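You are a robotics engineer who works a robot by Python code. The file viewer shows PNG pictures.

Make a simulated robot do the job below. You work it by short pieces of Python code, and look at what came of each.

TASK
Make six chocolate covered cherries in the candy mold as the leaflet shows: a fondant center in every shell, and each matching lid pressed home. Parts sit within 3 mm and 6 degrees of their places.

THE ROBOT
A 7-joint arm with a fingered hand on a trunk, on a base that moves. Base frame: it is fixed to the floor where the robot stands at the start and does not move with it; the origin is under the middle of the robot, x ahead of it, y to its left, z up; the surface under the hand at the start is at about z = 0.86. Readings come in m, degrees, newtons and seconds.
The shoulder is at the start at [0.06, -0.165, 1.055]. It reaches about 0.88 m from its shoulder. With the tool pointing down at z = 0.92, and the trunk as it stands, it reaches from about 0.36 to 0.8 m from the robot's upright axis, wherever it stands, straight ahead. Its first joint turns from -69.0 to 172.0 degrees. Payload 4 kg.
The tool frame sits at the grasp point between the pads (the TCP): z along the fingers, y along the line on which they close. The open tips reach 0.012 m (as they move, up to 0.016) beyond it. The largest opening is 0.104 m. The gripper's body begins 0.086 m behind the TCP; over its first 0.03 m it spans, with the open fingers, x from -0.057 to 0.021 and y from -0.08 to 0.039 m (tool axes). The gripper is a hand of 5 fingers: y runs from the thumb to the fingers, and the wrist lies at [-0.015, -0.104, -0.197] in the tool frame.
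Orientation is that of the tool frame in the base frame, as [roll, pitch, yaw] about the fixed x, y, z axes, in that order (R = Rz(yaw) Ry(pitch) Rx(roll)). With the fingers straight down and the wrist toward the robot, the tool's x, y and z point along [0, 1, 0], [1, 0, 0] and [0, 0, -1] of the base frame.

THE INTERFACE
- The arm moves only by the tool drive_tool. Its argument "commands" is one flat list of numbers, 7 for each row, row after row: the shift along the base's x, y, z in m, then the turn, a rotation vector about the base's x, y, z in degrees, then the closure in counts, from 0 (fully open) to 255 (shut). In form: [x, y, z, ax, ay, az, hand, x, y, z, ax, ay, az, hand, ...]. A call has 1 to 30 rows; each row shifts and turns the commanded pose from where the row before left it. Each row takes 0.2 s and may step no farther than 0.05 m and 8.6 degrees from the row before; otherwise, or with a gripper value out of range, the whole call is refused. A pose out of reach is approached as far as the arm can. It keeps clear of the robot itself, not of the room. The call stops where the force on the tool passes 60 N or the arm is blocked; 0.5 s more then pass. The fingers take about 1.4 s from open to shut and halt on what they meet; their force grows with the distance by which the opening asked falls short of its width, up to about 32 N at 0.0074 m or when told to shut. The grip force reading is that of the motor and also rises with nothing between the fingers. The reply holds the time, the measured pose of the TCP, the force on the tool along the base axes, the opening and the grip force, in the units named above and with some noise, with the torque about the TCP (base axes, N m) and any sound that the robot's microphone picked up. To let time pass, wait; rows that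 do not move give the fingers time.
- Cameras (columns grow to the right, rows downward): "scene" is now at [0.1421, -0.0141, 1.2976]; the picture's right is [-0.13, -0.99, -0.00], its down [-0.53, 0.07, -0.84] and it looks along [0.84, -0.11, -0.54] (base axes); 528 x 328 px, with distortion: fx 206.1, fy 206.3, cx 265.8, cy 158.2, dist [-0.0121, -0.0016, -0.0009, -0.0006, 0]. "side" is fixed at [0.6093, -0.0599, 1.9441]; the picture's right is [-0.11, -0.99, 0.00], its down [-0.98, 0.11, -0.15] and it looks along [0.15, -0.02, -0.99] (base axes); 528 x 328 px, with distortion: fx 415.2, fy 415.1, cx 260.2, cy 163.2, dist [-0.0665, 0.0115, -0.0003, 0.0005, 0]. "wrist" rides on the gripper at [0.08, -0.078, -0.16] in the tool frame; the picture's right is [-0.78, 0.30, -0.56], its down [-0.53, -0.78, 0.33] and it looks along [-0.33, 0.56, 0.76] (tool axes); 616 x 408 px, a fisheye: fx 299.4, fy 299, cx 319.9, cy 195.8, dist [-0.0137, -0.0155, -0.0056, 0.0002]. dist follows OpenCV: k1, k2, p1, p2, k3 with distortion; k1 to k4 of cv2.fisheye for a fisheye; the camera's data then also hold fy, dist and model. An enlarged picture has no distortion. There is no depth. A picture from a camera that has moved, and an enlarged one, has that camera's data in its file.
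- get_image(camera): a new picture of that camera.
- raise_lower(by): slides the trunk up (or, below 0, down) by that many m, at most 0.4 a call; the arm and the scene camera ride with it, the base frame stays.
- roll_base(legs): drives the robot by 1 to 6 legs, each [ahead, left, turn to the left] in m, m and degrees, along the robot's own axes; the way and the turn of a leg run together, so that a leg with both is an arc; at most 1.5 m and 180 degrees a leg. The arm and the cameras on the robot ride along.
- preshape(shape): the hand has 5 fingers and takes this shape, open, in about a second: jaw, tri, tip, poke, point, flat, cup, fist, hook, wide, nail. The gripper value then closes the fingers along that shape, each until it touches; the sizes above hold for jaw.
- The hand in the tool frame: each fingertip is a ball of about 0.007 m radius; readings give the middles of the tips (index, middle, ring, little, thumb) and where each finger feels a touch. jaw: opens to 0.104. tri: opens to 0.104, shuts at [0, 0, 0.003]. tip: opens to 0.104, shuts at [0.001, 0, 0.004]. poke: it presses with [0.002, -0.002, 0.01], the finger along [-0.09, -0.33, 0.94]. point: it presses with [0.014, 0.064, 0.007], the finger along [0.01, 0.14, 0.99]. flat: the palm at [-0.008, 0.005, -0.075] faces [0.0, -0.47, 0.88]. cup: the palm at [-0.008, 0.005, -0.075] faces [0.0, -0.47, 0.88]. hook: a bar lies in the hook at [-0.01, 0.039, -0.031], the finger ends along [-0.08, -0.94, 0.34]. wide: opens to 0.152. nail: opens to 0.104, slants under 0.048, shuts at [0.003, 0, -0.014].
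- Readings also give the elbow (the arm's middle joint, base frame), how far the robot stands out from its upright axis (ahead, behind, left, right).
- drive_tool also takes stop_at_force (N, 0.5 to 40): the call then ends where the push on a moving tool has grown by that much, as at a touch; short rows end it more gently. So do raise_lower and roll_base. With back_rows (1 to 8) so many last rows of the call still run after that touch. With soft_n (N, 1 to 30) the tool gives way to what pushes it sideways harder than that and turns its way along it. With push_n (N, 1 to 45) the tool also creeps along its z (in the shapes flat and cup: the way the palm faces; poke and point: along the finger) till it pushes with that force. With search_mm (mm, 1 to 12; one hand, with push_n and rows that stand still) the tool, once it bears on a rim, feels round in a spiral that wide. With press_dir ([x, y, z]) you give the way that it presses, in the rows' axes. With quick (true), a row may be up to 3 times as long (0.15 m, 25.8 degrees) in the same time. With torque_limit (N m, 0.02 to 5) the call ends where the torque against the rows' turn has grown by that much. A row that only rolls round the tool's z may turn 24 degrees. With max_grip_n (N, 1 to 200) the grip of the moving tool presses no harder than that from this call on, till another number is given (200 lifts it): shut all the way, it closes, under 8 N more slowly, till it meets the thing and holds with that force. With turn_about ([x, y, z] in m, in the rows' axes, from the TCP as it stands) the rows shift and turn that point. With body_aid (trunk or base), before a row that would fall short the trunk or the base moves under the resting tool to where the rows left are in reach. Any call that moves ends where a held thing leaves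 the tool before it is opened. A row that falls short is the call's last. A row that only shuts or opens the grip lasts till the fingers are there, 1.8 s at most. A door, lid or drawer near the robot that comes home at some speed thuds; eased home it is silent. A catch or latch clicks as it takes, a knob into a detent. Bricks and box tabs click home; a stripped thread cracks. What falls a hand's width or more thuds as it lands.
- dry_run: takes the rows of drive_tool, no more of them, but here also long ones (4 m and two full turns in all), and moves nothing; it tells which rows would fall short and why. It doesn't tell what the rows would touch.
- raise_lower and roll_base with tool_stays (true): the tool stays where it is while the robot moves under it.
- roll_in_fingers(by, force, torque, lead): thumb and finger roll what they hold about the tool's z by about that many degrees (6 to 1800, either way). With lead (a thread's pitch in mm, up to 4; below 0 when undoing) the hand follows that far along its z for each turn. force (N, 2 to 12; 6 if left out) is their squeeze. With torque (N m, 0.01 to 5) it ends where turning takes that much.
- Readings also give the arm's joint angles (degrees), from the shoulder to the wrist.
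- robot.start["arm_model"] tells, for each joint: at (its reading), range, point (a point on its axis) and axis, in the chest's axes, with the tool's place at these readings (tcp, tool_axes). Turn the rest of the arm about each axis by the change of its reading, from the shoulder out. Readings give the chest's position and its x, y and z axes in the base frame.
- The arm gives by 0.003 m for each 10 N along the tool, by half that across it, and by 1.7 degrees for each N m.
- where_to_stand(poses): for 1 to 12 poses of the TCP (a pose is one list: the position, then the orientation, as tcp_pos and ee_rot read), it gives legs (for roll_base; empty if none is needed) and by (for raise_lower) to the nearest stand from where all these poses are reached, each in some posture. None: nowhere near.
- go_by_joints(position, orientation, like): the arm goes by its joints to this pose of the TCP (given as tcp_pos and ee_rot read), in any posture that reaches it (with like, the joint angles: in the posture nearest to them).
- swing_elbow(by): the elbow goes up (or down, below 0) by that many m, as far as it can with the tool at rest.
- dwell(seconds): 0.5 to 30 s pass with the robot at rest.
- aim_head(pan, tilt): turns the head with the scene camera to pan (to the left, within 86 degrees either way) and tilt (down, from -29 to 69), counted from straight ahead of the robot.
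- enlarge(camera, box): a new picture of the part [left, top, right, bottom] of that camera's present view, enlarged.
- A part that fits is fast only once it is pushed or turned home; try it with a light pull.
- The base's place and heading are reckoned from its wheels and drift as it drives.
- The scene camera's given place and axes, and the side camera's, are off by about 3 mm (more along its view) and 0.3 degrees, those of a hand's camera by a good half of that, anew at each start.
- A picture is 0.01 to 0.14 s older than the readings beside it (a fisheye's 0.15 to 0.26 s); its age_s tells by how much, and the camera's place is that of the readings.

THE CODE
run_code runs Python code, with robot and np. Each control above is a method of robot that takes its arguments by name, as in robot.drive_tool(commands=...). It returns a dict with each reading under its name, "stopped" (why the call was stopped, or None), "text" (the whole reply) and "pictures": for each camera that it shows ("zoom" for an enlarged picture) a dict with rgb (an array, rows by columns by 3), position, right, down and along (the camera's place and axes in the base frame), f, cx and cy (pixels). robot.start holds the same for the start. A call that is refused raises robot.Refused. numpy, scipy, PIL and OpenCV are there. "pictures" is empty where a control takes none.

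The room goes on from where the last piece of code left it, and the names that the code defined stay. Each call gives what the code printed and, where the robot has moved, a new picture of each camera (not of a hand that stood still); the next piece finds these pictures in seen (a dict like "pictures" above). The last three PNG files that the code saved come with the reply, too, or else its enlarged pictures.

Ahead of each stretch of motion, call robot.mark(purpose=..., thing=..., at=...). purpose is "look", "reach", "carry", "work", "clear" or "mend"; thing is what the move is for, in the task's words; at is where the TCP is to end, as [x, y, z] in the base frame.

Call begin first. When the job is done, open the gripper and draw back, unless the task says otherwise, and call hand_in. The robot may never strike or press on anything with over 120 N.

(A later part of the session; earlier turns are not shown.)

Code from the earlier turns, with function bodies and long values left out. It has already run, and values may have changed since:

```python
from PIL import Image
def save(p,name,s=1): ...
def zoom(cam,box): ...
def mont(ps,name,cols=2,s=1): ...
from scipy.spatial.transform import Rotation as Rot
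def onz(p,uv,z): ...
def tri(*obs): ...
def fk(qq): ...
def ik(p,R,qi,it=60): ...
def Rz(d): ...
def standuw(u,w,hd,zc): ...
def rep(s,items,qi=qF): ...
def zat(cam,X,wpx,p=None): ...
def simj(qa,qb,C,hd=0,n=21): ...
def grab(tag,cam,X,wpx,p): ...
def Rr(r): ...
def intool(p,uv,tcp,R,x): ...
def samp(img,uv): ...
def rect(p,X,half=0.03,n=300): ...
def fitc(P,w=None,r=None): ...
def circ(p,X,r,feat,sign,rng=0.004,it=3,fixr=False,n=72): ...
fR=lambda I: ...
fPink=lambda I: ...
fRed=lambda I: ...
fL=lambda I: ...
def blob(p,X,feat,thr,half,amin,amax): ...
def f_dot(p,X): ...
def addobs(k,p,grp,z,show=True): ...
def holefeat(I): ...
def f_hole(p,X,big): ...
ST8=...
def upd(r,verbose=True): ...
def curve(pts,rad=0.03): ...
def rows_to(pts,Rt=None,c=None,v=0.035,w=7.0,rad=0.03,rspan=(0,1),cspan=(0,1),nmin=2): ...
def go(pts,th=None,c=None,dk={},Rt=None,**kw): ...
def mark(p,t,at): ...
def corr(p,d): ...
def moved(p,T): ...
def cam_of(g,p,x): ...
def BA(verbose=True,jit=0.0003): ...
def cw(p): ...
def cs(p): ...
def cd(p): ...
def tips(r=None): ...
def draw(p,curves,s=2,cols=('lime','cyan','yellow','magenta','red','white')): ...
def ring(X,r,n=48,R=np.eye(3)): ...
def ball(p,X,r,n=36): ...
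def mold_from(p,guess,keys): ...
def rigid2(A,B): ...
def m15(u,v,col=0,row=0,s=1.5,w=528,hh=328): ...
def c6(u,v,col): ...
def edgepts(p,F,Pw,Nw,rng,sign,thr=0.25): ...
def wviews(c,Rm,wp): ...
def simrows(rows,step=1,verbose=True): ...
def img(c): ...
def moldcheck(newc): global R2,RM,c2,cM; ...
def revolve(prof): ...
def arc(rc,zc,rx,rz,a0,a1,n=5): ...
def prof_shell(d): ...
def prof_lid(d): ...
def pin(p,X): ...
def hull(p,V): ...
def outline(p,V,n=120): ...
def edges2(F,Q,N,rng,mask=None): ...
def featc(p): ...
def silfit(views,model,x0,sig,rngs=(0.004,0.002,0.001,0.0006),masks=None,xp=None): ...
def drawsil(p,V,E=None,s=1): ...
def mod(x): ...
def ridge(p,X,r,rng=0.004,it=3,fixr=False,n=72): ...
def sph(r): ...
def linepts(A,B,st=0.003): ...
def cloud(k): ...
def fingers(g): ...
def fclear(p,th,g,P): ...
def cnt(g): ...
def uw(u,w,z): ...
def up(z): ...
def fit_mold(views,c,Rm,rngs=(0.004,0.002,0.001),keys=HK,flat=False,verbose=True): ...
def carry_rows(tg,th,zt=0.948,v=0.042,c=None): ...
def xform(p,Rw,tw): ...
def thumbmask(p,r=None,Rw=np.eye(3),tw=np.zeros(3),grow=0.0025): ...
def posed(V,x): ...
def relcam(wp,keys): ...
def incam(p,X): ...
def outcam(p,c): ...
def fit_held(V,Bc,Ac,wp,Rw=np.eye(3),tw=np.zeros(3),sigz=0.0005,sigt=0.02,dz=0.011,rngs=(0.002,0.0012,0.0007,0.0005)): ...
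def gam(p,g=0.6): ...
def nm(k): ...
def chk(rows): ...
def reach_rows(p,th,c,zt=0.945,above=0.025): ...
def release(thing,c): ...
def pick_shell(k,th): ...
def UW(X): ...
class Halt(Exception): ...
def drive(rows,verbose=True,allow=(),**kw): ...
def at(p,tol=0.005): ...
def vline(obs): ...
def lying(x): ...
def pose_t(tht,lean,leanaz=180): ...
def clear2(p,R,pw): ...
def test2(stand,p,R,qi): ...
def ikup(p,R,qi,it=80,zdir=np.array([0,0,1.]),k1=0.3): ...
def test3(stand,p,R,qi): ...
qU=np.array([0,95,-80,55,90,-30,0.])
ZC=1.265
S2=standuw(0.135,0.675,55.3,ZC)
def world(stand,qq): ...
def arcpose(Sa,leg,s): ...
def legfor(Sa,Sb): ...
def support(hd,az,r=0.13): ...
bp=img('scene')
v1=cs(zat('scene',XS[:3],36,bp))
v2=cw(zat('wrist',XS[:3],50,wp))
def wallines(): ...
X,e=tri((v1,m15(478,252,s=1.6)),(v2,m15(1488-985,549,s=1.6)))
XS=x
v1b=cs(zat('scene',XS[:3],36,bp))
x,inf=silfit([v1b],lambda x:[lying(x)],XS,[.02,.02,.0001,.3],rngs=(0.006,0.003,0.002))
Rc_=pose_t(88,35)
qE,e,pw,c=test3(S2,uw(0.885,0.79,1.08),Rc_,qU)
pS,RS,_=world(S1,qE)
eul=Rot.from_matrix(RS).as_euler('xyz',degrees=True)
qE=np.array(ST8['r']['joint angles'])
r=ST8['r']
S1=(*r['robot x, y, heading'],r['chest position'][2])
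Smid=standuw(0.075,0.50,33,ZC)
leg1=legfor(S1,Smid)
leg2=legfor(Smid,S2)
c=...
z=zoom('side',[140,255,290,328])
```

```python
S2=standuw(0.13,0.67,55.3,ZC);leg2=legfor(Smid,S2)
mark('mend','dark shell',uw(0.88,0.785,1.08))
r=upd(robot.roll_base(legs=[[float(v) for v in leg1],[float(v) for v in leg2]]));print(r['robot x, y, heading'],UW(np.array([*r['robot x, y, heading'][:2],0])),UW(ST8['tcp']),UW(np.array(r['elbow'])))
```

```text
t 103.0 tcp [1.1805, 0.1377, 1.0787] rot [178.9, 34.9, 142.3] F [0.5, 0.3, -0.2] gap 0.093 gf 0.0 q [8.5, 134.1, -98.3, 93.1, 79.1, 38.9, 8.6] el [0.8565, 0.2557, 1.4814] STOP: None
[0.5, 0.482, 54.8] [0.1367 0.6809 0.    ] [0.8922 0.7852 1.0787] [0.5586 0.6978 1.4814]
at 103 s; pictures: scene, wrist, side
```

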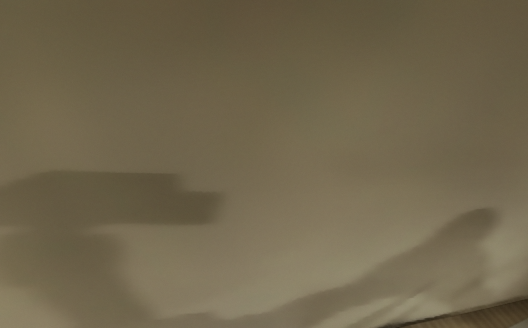

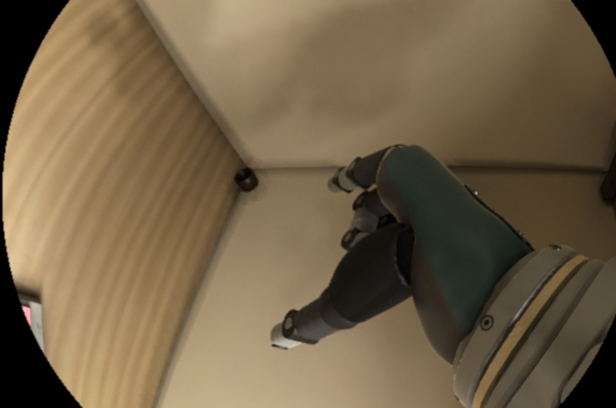

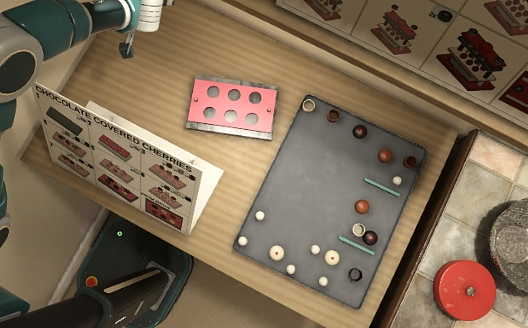

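```python
wp=img('wrist');g=onz(cw(wp),(246,180),0.8735);v=cw(zat('wrist',g,110,wp));VA=v
x,inf=silfit([v],lambda x:[lying(x)],[*g,XS[3]],[.02,.02,.003,.3],rngs=(0.004,0.003,0.002,0.001));print(UW(x[:3]),np.degrees(x[3])+34.7,inf['n'],inf['inl']);XA=x
o=dict(v);o['rgb']=drawsil(gam(v),lying(x),None,1);dd=np.r_[(x[:2]-XS[:2]),0]
Image.fromarray(draw(o,[l+dd-[0,0,0.004] for l in wallines()],1.7)).save('a.png');print(UW(dd))
def simrows2(rows,step=2):
    r=ST8['r'];C=np.array(r['chest position']);Rc=np.array(r['chest axes']).T;qq=np.array(r['joint angles']);p=ST8['tcp'].copy();R=ST8['R'].copy();worst={}
    t_,R_,_,_=fk(qq);off=p-(Rc@t_+C)
    for i,row in enumerate(rows):
        p=p+row[:3];R=Rot.from_rotvec(row[3:6],degrees=True).as_matrix()@R
        qq,e,pts=ik(Rc.T@(p-C-off),Rc.T@R,qq,it=10);pw=pts@Rc.T+C+off;c=clear2(p,R,pw);c['-err']=-e
        for k,v in c.items(): worst[k]=min(worst.get(k,1),v)
        if step and (i%step==0 or i==len(rows)-1): print(i,UW(p).round(3),qq.round(0),UW(pw[3]).round(2),{k:round(float(v),3) for k,v in c.items() if v<0.08})
    return worst
sh=UW(XA[:3]);Rg=pose_t(88,33)
pre=uw(sh[0]-0.045,sh[1]-0.045,0.925);fin=uw(sh[0],sh[1]-0.03,0.877)
rows=rows_to([pre,fin],Rg,0,v=0.03);simrows2(rows,1);print(robot.dry_run(commands=[float(x) for x in rows.ravel()])['text'])
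```

```text
[1.0073 0.9423 0.8674] 173.45064941809306 120 89
[0.0097 0.0067 0.    ]
0 [0.895 0.789 1.073] [  8. 133. -98.  93.  79.  38.   9.] [0.57 0.7  1.47] {'shelf': 0.046, '-err': -0.0}
1 [0.902 0.802 1.056] [  8. 130. -96.  90.  80.  36.   8.] [0.58 0.7  1.46] {'shelf': 0.056, '-err': -0.0}
2 [0.913 0.818 1.033] [  8. 126. -94.  87.  81.  34.   7.] [0.59 0.7  1.44] {'shelf': 0.054, '-err': -0.0}
3 [0.923 0.835 1.011] [  8. 122. -91.  83.  81.  32.   7.] [0.61 0.71 1.42] {'wallB': 0.07, 'shelf': 0.06, '-err': -0.0}
4 [0.934 0.851 0.988] [  7. 117. -89.  79.  81.  30.   8.] [0.62 0.71 1.4 ] {'wallL': 0.072, 'wallB': 0.06, 'shelf': 0.071, '-err': -0.0}
5 [0.944 0.868 0.965] [  6. 113. -86.  74.  79.  29.   9.] [0.63 0.72 1.37] {'wallL': 0.056, 'wallB': 0.049, 'shelf': 0.076, '-err': -0.0}
6 [0.954 0.884 0.943] [  4. 108. -82.  69.  76.  27.  12.] [0.64 0.73 1.34] {'wallL': 0.039, 'wallB': 0.038, '-err': -0.0}
7 [0.969 0.898 0.92 ] [  1. 102. -78.  61.  70.  26.  18.] [0.64 0.73 1.31] {'wallL': 0.026, 'wallB': 0.024, 'table': 0.068, '-err': -0.0}
8 [0.987 0.906 0.898] [ -3.  95. -71.  50.  58.  27.  29.] [0.65 0.74 1.27] {'wallL': 0.018, 'wallB': 0.005, 'table': 0.047, '-err': -0.0}
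9 [1.002 0.911 0.882] [ -3.  89. -65.  39.  42.  28.  40.] [0.65 0.74 1.23] {'up': 0.053, 'fore': 0.077, 'wallL': 0.013, 'wallB': -0.01, 'table': 0.031, '-err': -0.0}
10 [1.007 0.912 0.877] [ -0.  86. -64.  35.  35.  29.  45.] [0.65 0.74 1.22] {'up': 0.04, 'fore': 0.063, 'wallL': 0.011, 'wallB': -0.015, 'table': 0.025, '-err': -0.0}
every row is in reach
fingertips at the last pose, as now bent (base frame): [[1.38, 0.225, 0.877], [1.328, 0.185, 0.922], [1.334, 0.177, 0.937], [1.337, 0.173, 0.949], [1.311, 0.129, 0.876]]
at 107 s; pictures: scene, wrist, side, a.png
```

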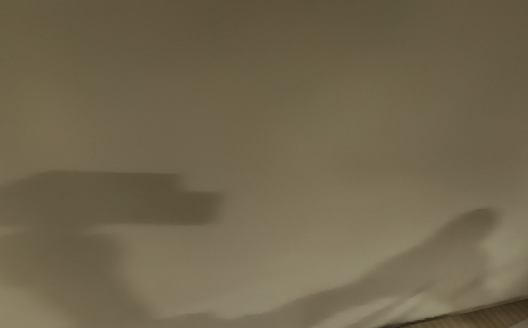

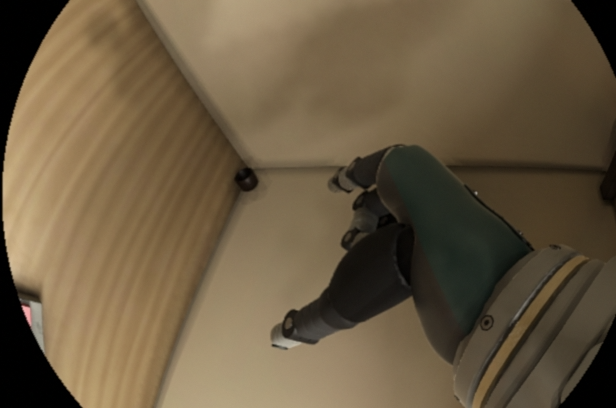

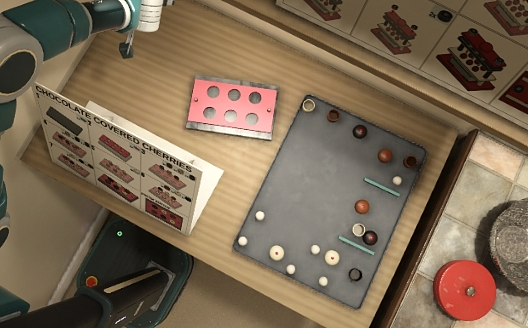

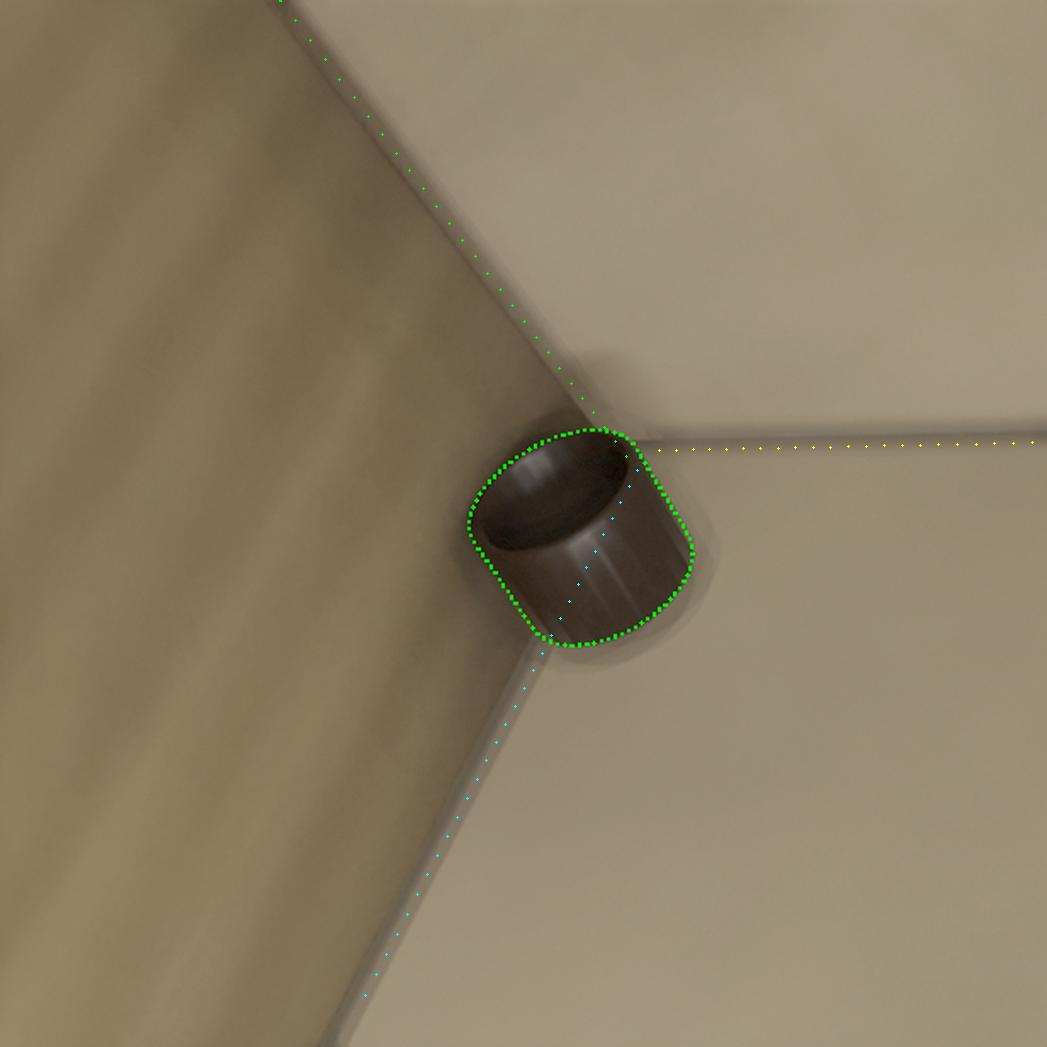

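```python
pre=uw(0.952,0.882,0.922)
rows=rows_to([pre],Rg,0,v=0.03);w_=simrows2(rows,0);print({k:round(float(v),3) for k,v in w_.items()})
drive(rows);at(pre,0.008);print(UW(ST8['tcp']),UW(np.array(ST8['r']['elbow'])),ST8['r']['fingertips'])
wp=img('wrist');v=cw(zat('wrist',XA[:3],190,wp));VB=v
x,inf=silfit([v],lambda x:[lying(x)],XA,[.02,.02,.02,.3],rngs=(0.005,0.003,0.002,0.001));print(UW(x[:3]),np.degrees(x[3])+34.7,inf['n'],inf['inl'])
x,inf=silfit([VA,v],lambda x:[lying(x)]*2,x,[.02,.02,.02,.3],rngs=(0.003,0.002,0.001));print(UW(x[:3]),np.degrees(x[3])+34.7,inf['n'],inf['inl']);XB=x
o=dict(v);o['rgb']=drawsil(gam(v),lying(x),None,1);dd=np.r_[(x[:2]-XS[:2]),0]
Image.fromarray(draw(o,[l+dd-[0,0,0.004] for l in wallines()]+[ball(v,tips()[0],0.007)],1.7)).save('a.png');print(UW(dd))
```

```text
{'up': 0.127, 'fore': 0.131, 'wr': 0.178, 'hand': 0.188, 'cam': 0.118, 'wallL': 0.042, 'wallB': 0.04, 'table': 0.07, 'shelf': 0.046, 'tips': 0.264, '-err': -0.0}
t 111.8 tcp [1.2835, 0.185, 0.9222] rot [178.9, 33.1, 143.1] F [-0.2, 0.7, 0.0] gap 0.093 gf 0.1 q [7.6, 105.3, -85.3, 67.3, 76.0, 27.1, 11.0] el [0.933, 0.2316, 1.3334] STOP: None
   > joints allow a turn about the tool's z of: [50.0, -60.0]
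[0.9499 0.8828 0.9222] [0.6352 0.7215 1.3334] [[0.0011, 0.0577, 0.0022], [-0.0088, -0.0038, -0.0468], [-0.0253, -0.0074, -0.0547], [-0.0368, -0.0078, -0.0619], [-0.0003, -0.0609, 0.0015]]
[1.0058 0.9432 0.8697] 174.9189294409773 120 89
[1.0074 0.9437 0.8682] 174.7005566814138 240 78
[0.0099 0.0081 0.    ]
at 113 s; pictures: scene, wrist, side, a.png
```

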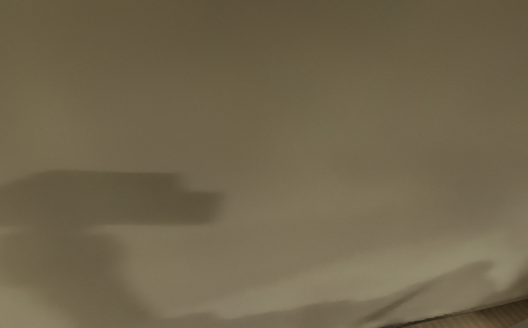

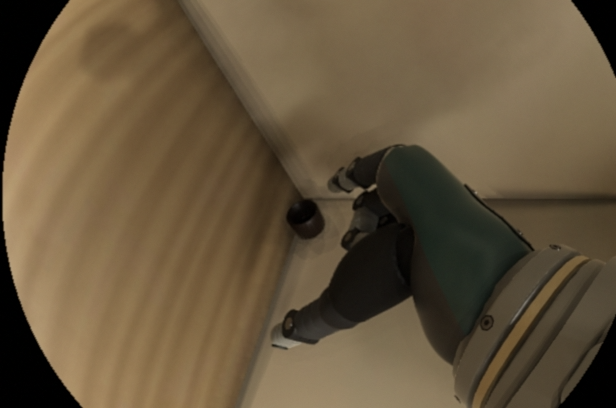

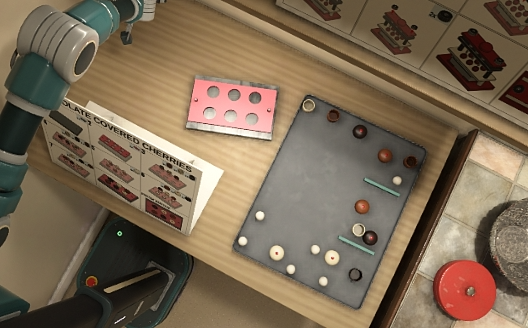

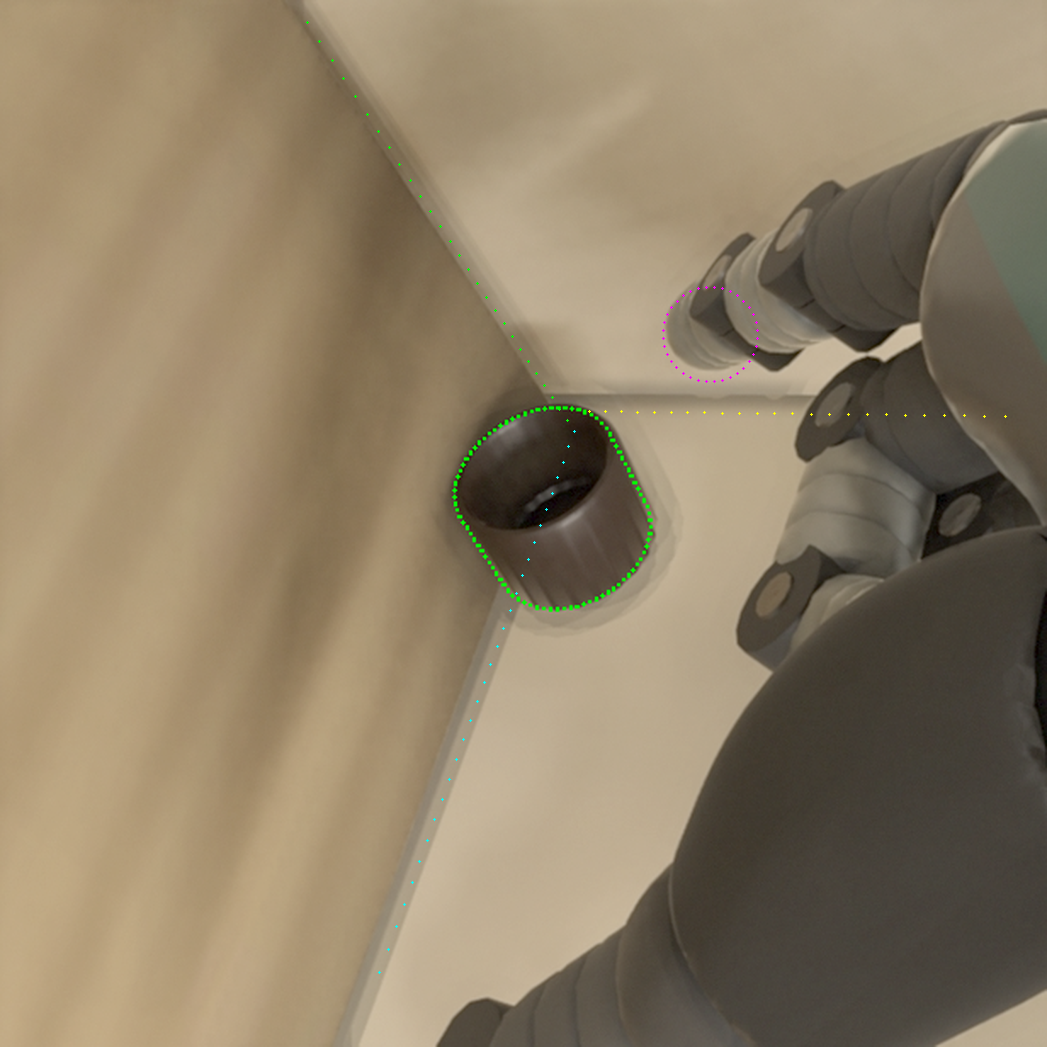

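```python
sh=np.array([1.0052,0.9428,0.8702]);Rg=pose_t(88,38)
TI=np.array([0.0005,0.0592,0.0025])
fin=uw(sh[0]-0.001,sh[1]+0.0225,sh[2])-Rg@TI;pre=fin+uw(-0.014,-0.002,0.028)
rows=rows_to([pre],Rg,0,v=0.02);simrows2(np.r_[rows,[[*(fin-pre),0,0,0,0]]],1)
drive(rows);at(pre,0.006)
wp=img('wrist');v=cw(zat('wrist',XB[:3]+uw(0,0.015,0.01),170,wp));VC=v
x,inf=silfit([v],lambda x:[lying(x)],XB,[.02,.02,.02,.3],rngs=(0.004,0.002,0.001));print(UW(x[:3]),np.degrees(x[3])+34.7,inf['n'],inf['inl']);XC=x
print('tip',UW(ST8['tcp']+ST8['R']@TI))
o=dict(v);o['rgb']=drawsil(gam(v),lying(x),None,1)
Image.fromarray(draw(o,[ball(v,ST8['tcp']+ST8['R']@TI,0.007),ball(v,fin+Rg@TI,0.007)],1.7)).save('a.png')
```

```text
0 [0.955 0.885 0.919] [  8. 104. -85.  66.  75.  27.  11.] [0.64 0.73 1.32] {'wallL': 0.038, 'wallB': 0.038, 'table': 0.068, '-err': -0.0}
1 [0.969 0.893 0.911] [  8. 101. -83.  61.  75.  26.  11.] [0.64 0.73 1.3 ] {'wallL': 0.03, 'wallB': 0.026, 'table': 0.059, '-err': -0.0}
2 [0.983 0.901 0.902] [  8.  98. -82.  56.  73.  25.  11.] [0.65 0.73 1.28] {'wallL': 0.022, 'wallB': 0.014, 'table': 0.05, '-err': -0.0}
3 [0.987 0.904 0.899] [  8.  96. -81.  54.  72.  25.  11.] [0.65 0.73 1.28] {'wallL': 0.02, 'wallB': 0.01, 'table': 0.047, '-err': -0.0}
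4 [1.001 0.906 0.871] [  7.  89. -79.  43.  62.  26.  20.] [0.65 0.74 1.23] {'up': 0.053, 'fore': 0.075, 'wallL': 0.018, 'wallB': -0.004, 'table': 0.019, '-err': -0.0}
t 115.8 tcp [1.3268, 0.1808, 0.9] rot [178.0, 37.8, 142.4] F [1.5, -1.2, 0.0] gap 0.093 gf 0.0 q [7.9, 96.4, -81.3, 54.5, 72.5, 24.9, 10.8] el [0.9444, 0.2385, 1.2805] STOP: None
   > joints allow a turn about the tool's z of: [50.0, -40.0]
[1.0056 0.9406 0.8706] 175.46989086720743 120 87
tip [0.9908 0.9631 0.8994]
at 116 s; pictures: scene, wrist, side, a.png
```

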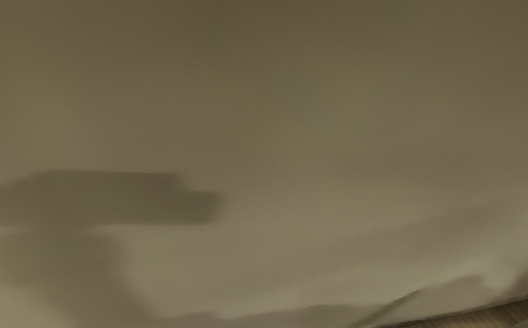

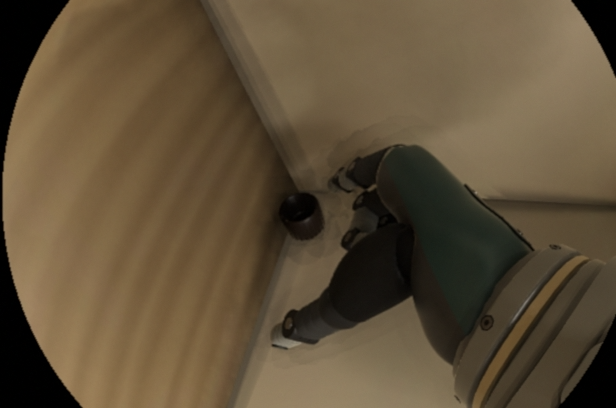

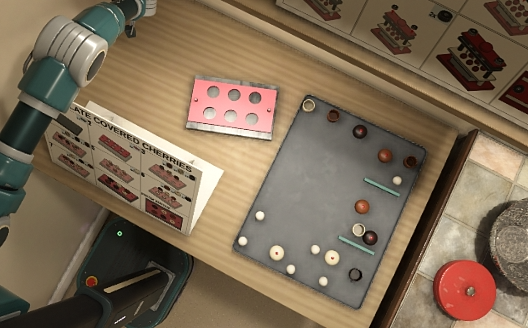

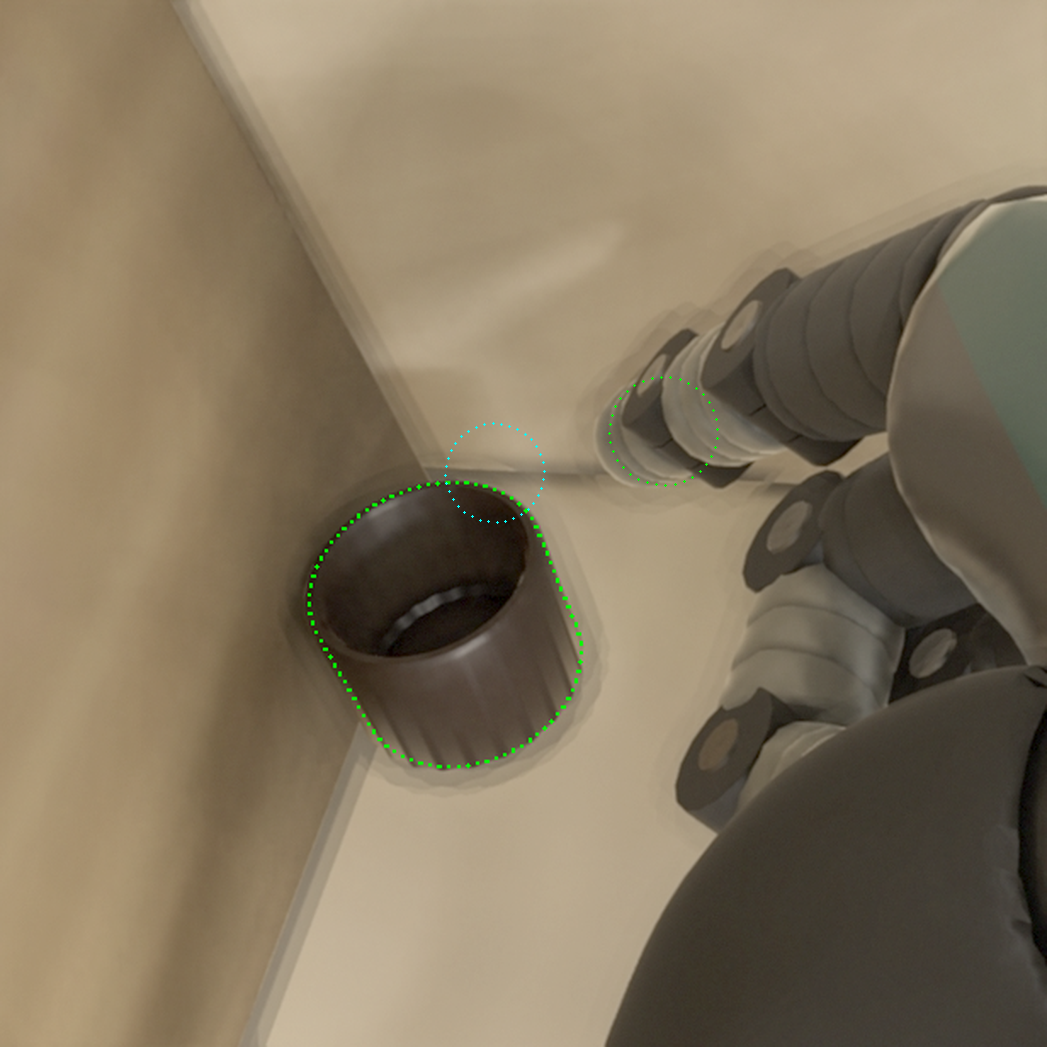

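```python
sh=UW(XC[:3]);fin=uw(sh[0]-0.001,sh[1]+0.0236,sh[2]+0.0012)-ST8['R']@TI
d=fin-ST8['tcp'];r=drive([[*(d/7),0,0,0,0]]*7,stop_at_force=3.0);print('tip',UW(ST8['tcp']+ST8['R']@TI),UW(np.array(r['elbow'])))
wp=img('wrist');v=cw(zat('wrist',XC[:3]+uw(0,-0.01,0.0),230,wp))
x,inf=silfit([v],lambda x:[lying(x)],XC,[.02,.02,.001,.3],rngs=(0.003,0.002,0.001));print(UW(x[:3]),np.degrees(x[3])+34.7,inf['n'],inf['inl']);XD=x
o=dict(v);o['rgb']=drawsil(gam(v),lying(x),None,1)
Image.fromarray(draw(o,[ball(v,ST8['tcp']+ST8['R']@TI,0.007)],1.7)).save('a.png')
```

```text
t 120.2 tcp [1.3331, 0.1764, 0.8831] rot [178.1, 38.1, 142.7] F [-1.9, -0.5, -0.7] gap 0.093 gf 0.1 q [6.9, 92.0, -80.2, 48.0, 68.1, 25.9, 14.9] el [0.9455, 0.2382, 1.254] STOP: stopped in row 6: the force on the tool changed by as much as was asked; the commanded pose now lies on the row's line, as far along as the tool got
   > touch: [-, -, -, [-0.0509, 0.0157, -0.0398], -]
   > joints allow a turn about the tool's z of: [50.0, -30.0]
   > stopped in row 6: the force on the tool changed by as much as was asked; the commanded pose now lies on the row's line, as far along as the tool got
tip [0.9982 0.9631 0.8824] [0.6417 0.7341 1.254 ]
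[1.0068 0.9417 0.8698] 177.42484893981066 120 71
at 121 s; pictures: scene, wrist, side, a.png
```

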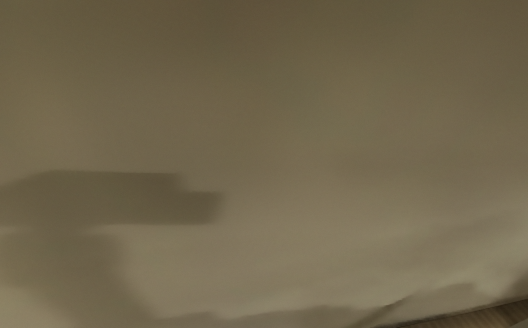

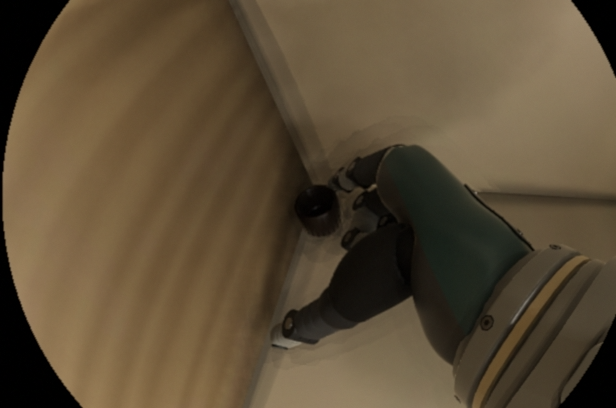

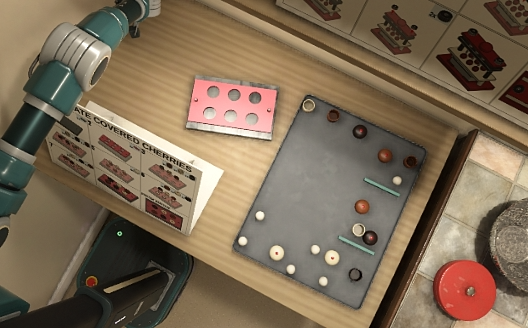

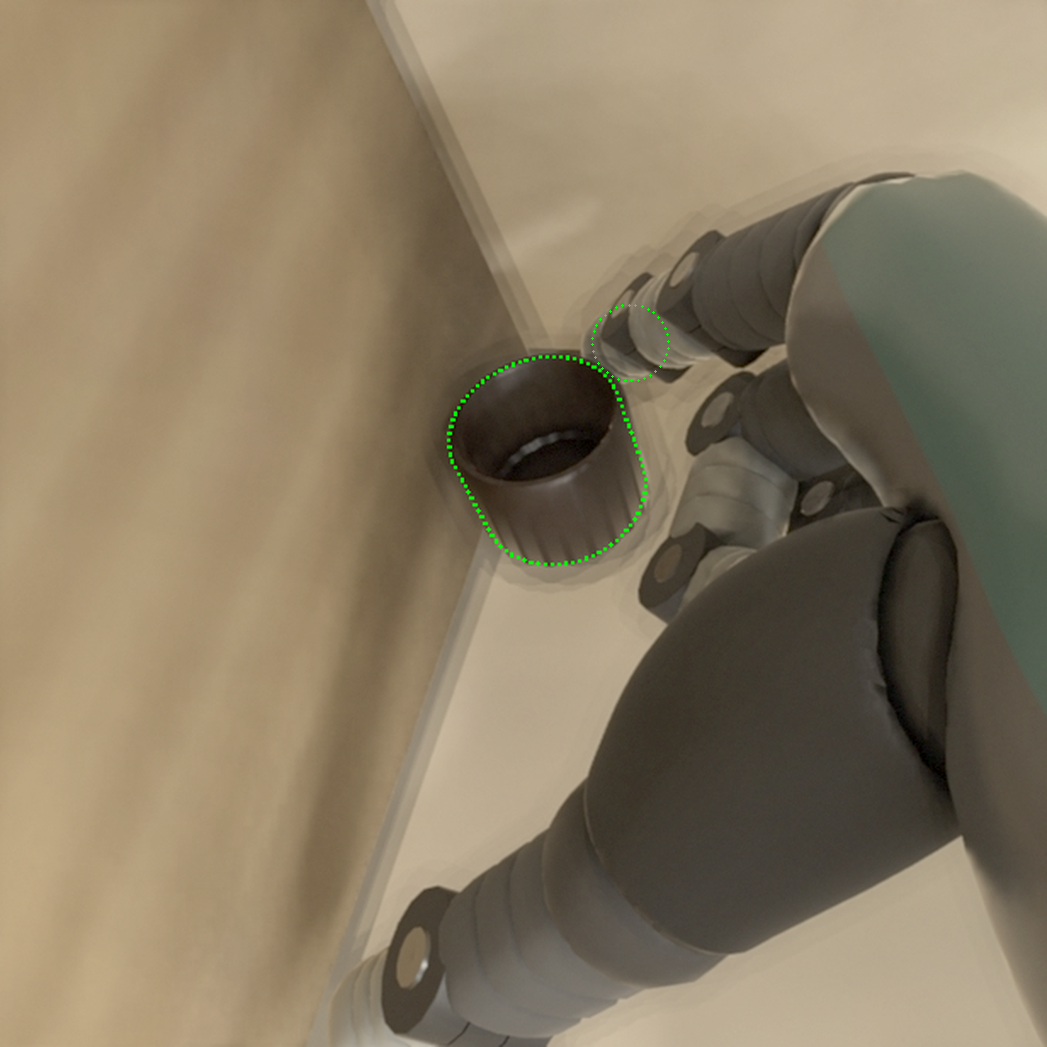

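```python
import inspect,time
w=img('wrist'); s=img('scene'); d=img('side')
save(w,'w.png',2); save(s,'s.png',2); save(d,'d.png',2)
print(XC,XD)
```

```text
[1.3622 0.2008 0.8706 2.4569] [1.3638 0.201  0.8698 2.491 ]
at 123 s; pictures: w.png, s.png, d.png
```

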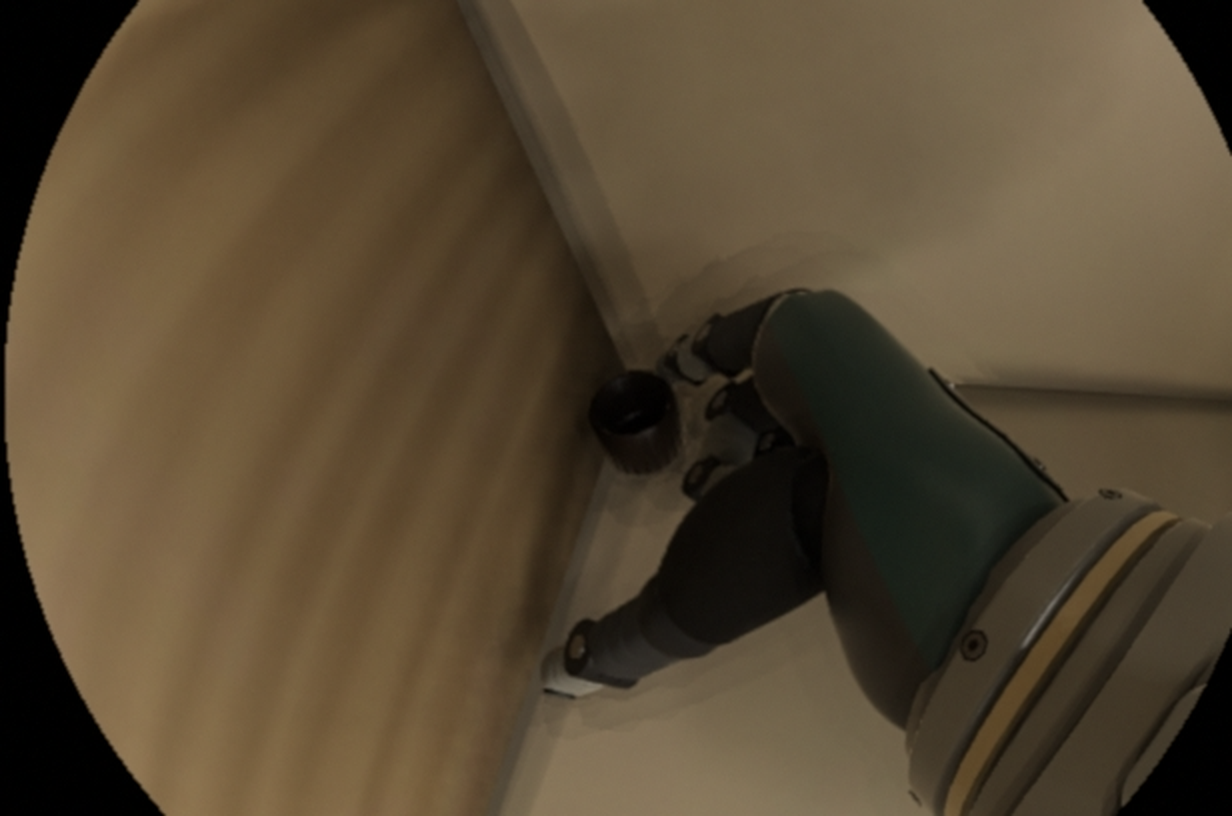

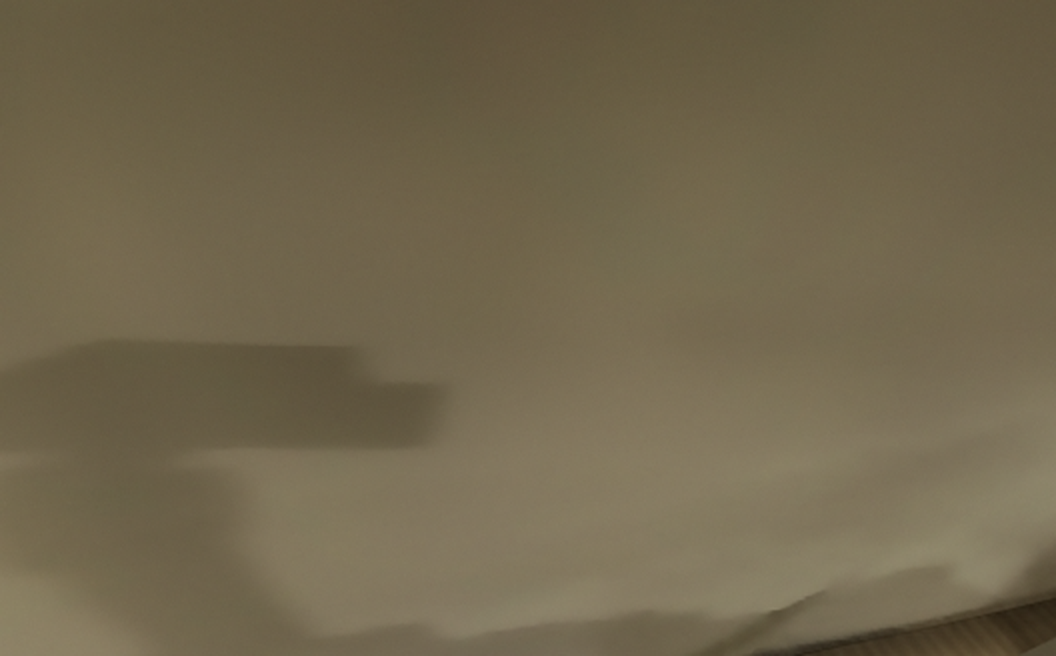

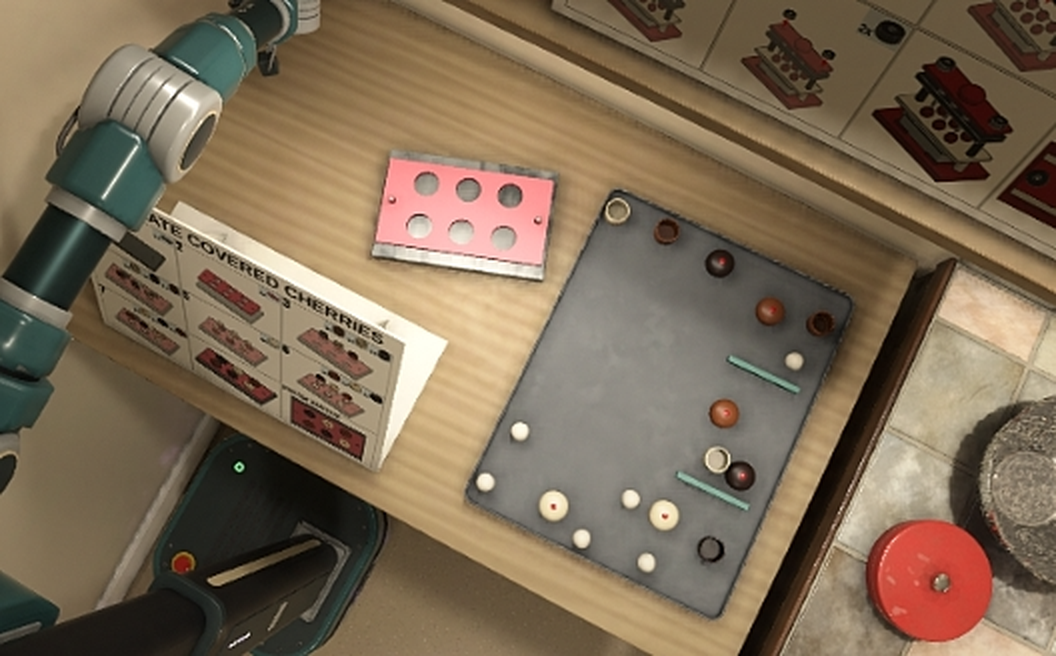

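```python
w=img('wrist')
z=cw(zat('wrist',XC[:3],130,w))
T=ST8['tcp']+ST8['R']@TI
im=drawsil(gam(z),lying(XC),None,1.5)
Image.fromarray(im).save('a.png')
Image.fromarray(draw(gam(z),[ball(z,T,0.007)],s=1.5) if isinstance(draw(gam(z),[ball(z,T,0.007)],s=1.5),np.ndarray) else np.array(draw(gam(z),[ball(z,T,0.007)],s=1.5))).save('b.png')
```

```text
at 126 s; pictures: a.png, b.png
```

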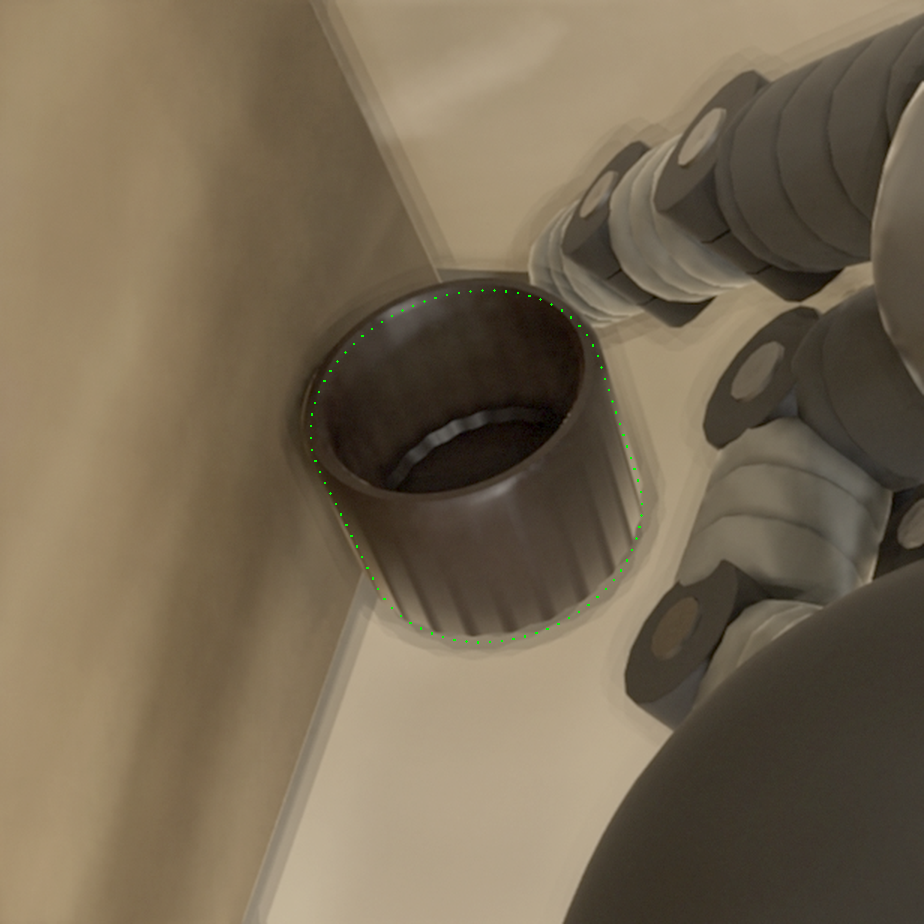

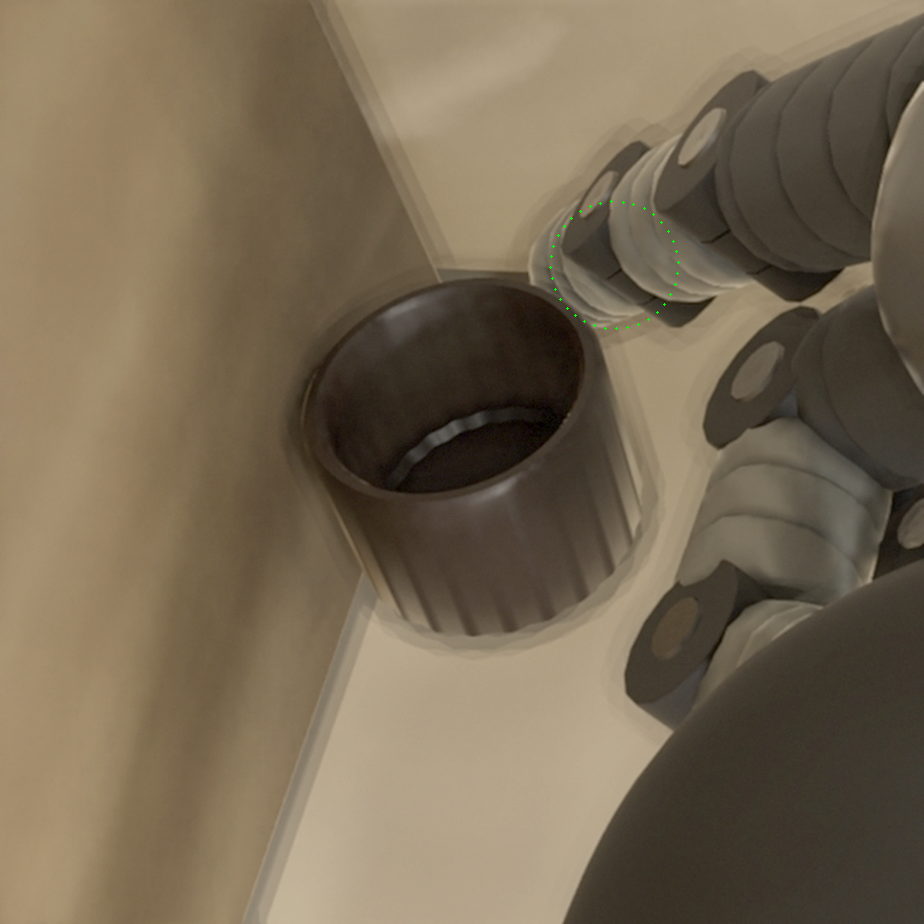

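```python
x,inf=silfit([z],lambda x:[lying(x)],XC,[.002,.002,.001,.05],rngs=(0.003,0.0015,0.0008))
print(UW(x[:3]),np.degrees(x[3]),inf['n'],inf['inl']);XE=x
Image.fromarray(drawsil(gam(z),lying(x),inf['E'][0],1.5)).save('a.png')
Rt=pose_t(88,46)
Tt=uw(1.0015,0.9635,0.8705);p=Tt-Rt@TI
print(UW(p),UW(ST8['tcp']))
for v in [(-0.051,0.016,-0.040),(-0.058,0.0,-0.06),(-0.035,0.03,-0.028),(-0.018,0.035,-0.022)]:
    print(UW(ST8['tcp']+ST8['R']@np.array(v)),UW(p+Rt@np.array(v)))
rows=rows_to([p],Rt,0,v=0.004,w=3,rspan=(0,0.7))
print(len(rows),simrows2(rows,2))
```

```text
[1.0049 0.941  0.8701] 139.32413462168836 120 75
[0.9986 0.9043 0.8711] [0.9956 0.9039 0.8831]
[1.0114 0.9179 0.9464] [1.0056 0.9185 0.936 ]
[1.0041 0.9016 0.9661] [0.9957 0.9023 0.9545]
[1.0065 0.9325 0.9275] [1.0035 0.9331 0.9165]
[0.997  0.9382 0.9124] [0.9961 0.9387 0.9002]
0 [0.996 0.904 0.882] [  7.  92. -80.  48.  70.  26.  12.] [0.65 0.74 1.25] {'up': 0.069, 'wallL': 0.02, 'wallB': 0.002, 'table': 0.03, '-err': -0.0}
2 [0.997 0.904 0.877] [  8.  92. -82.  51.  86.  25.  -6.] [0.65 0.74 1.25] {'up': 0.067, 'wallL': 0.02, 'wallB': 0.006, 'table': 0.024, '-err': -0.0}
4 [0.998 0.904 0.872] [  8.  91. -82.  51.  92.  26. -14.] [0.65 0.74 1.24] {'up': 0.062, 'fore': 0.079, 'wallL': 0.019, 'wallB': 0.008, 'table': 0.018, '-err': -0.0}
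5 [0.999 0.904 0.871] [  8.  90. -82.  51.  92.  26. -13.] [0.65 0.74 1.24] {'up': 0.061, 'fore': 0.079, 'wallL': 0.019, 'wallB': 0.007, 'table': 0.018, '-err': -0.0}
6 {'up': np.float64(0.06134819165474377), 'fore': np.float64(0.07881129137626817), 'wr': np.float64(0.24179702644597456), 'hand': np.float64(0.25179702644597457), 'cam': np.float64(0.2590740332746431), 'wallL': np.float64(0.019336990432667345), 'wallB': np.float64(0.0023923321513052986), 'table': np.float64(0.017694759058938803), 'shelf': np.float64(0.12599803746690075), 'tips': np.float64(0.4118302976474695), '-err': np.float64(-9.89501821470199e-15)}
at 126 s; pictures: a.png
```

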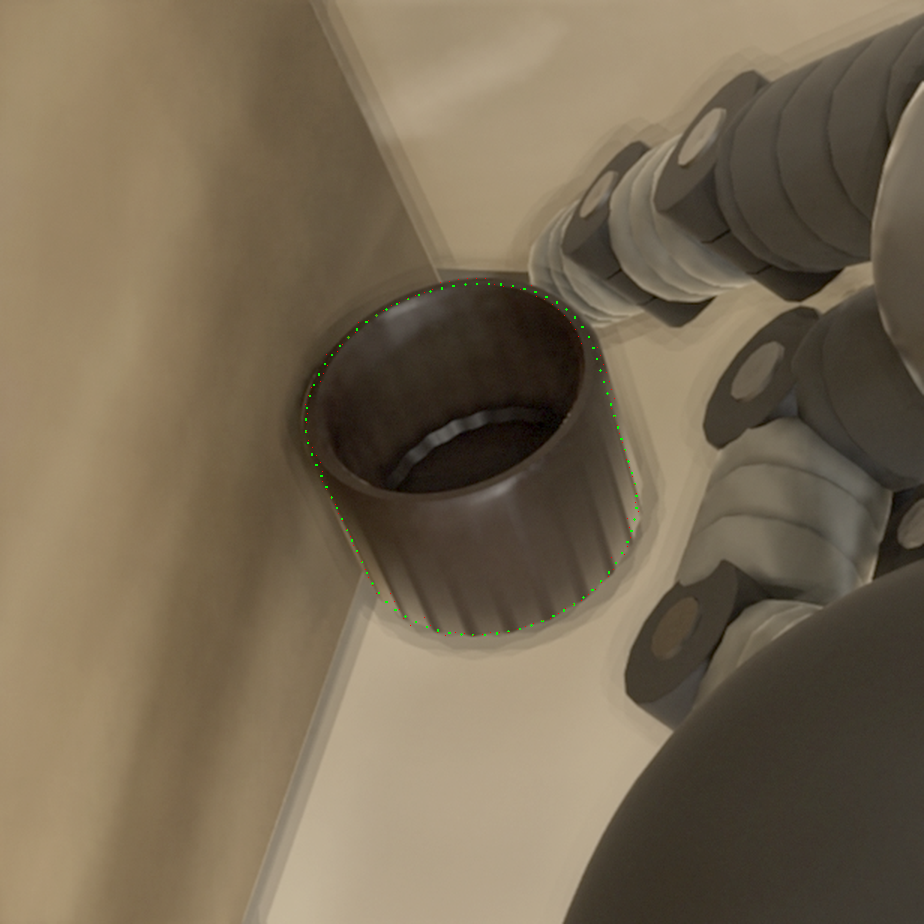

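```python
Tt=uw(1.0028,0.9637,0.8708);p=Tt-Rt@TI
mark('mend','dark shell',p)
rows=rows_to([p],Rt,0,v=0.004,w=3,rspan=(0,0.6))
r=drive(rows,stop_at_force=2.5)
print(UW(ST8['tcp']),UW(ST8['tcp']+ST8['R']@TI))
w=img('wrist');z=cw(zat('wrist',XE[:3],130,w))
x,inf=silfit([z],lambda x:[lying(x)],XE,[.003,.003,.001,.1],rngs=(0.004,0.003,0.0015,0.0008))
print(UW(x[:3]),np.degrees(x[3]),inf['n'],inf['inl'])
Image.fromarray(drawsil(gam(z),lying(x),inf['E'][0],1.5)).save('a.png')
```

```text
t 128.2 tcp [1.3387, 0.1734, 0.8708] rot [178.2, 45.6, 142.7] F [0.0, 0.4, 0.1] gap 0.093 gf 0.1 q [7.0, 90.1, -80.8, 49.8, 89.3, 25.5, -10.5] el [0.9471, 0.245, 1.242] STOP: None
   > joints allow a turn about the tool's z of: [60.0, -10.0]
[1.0019 0.9047 0.8708] [1.0047 0.9638 0.87  ]
[1.0101 0.9422 0.8714] 143.96766051657903 104 60
at 129 s; pictures: scene, wrist, side, a.png
```

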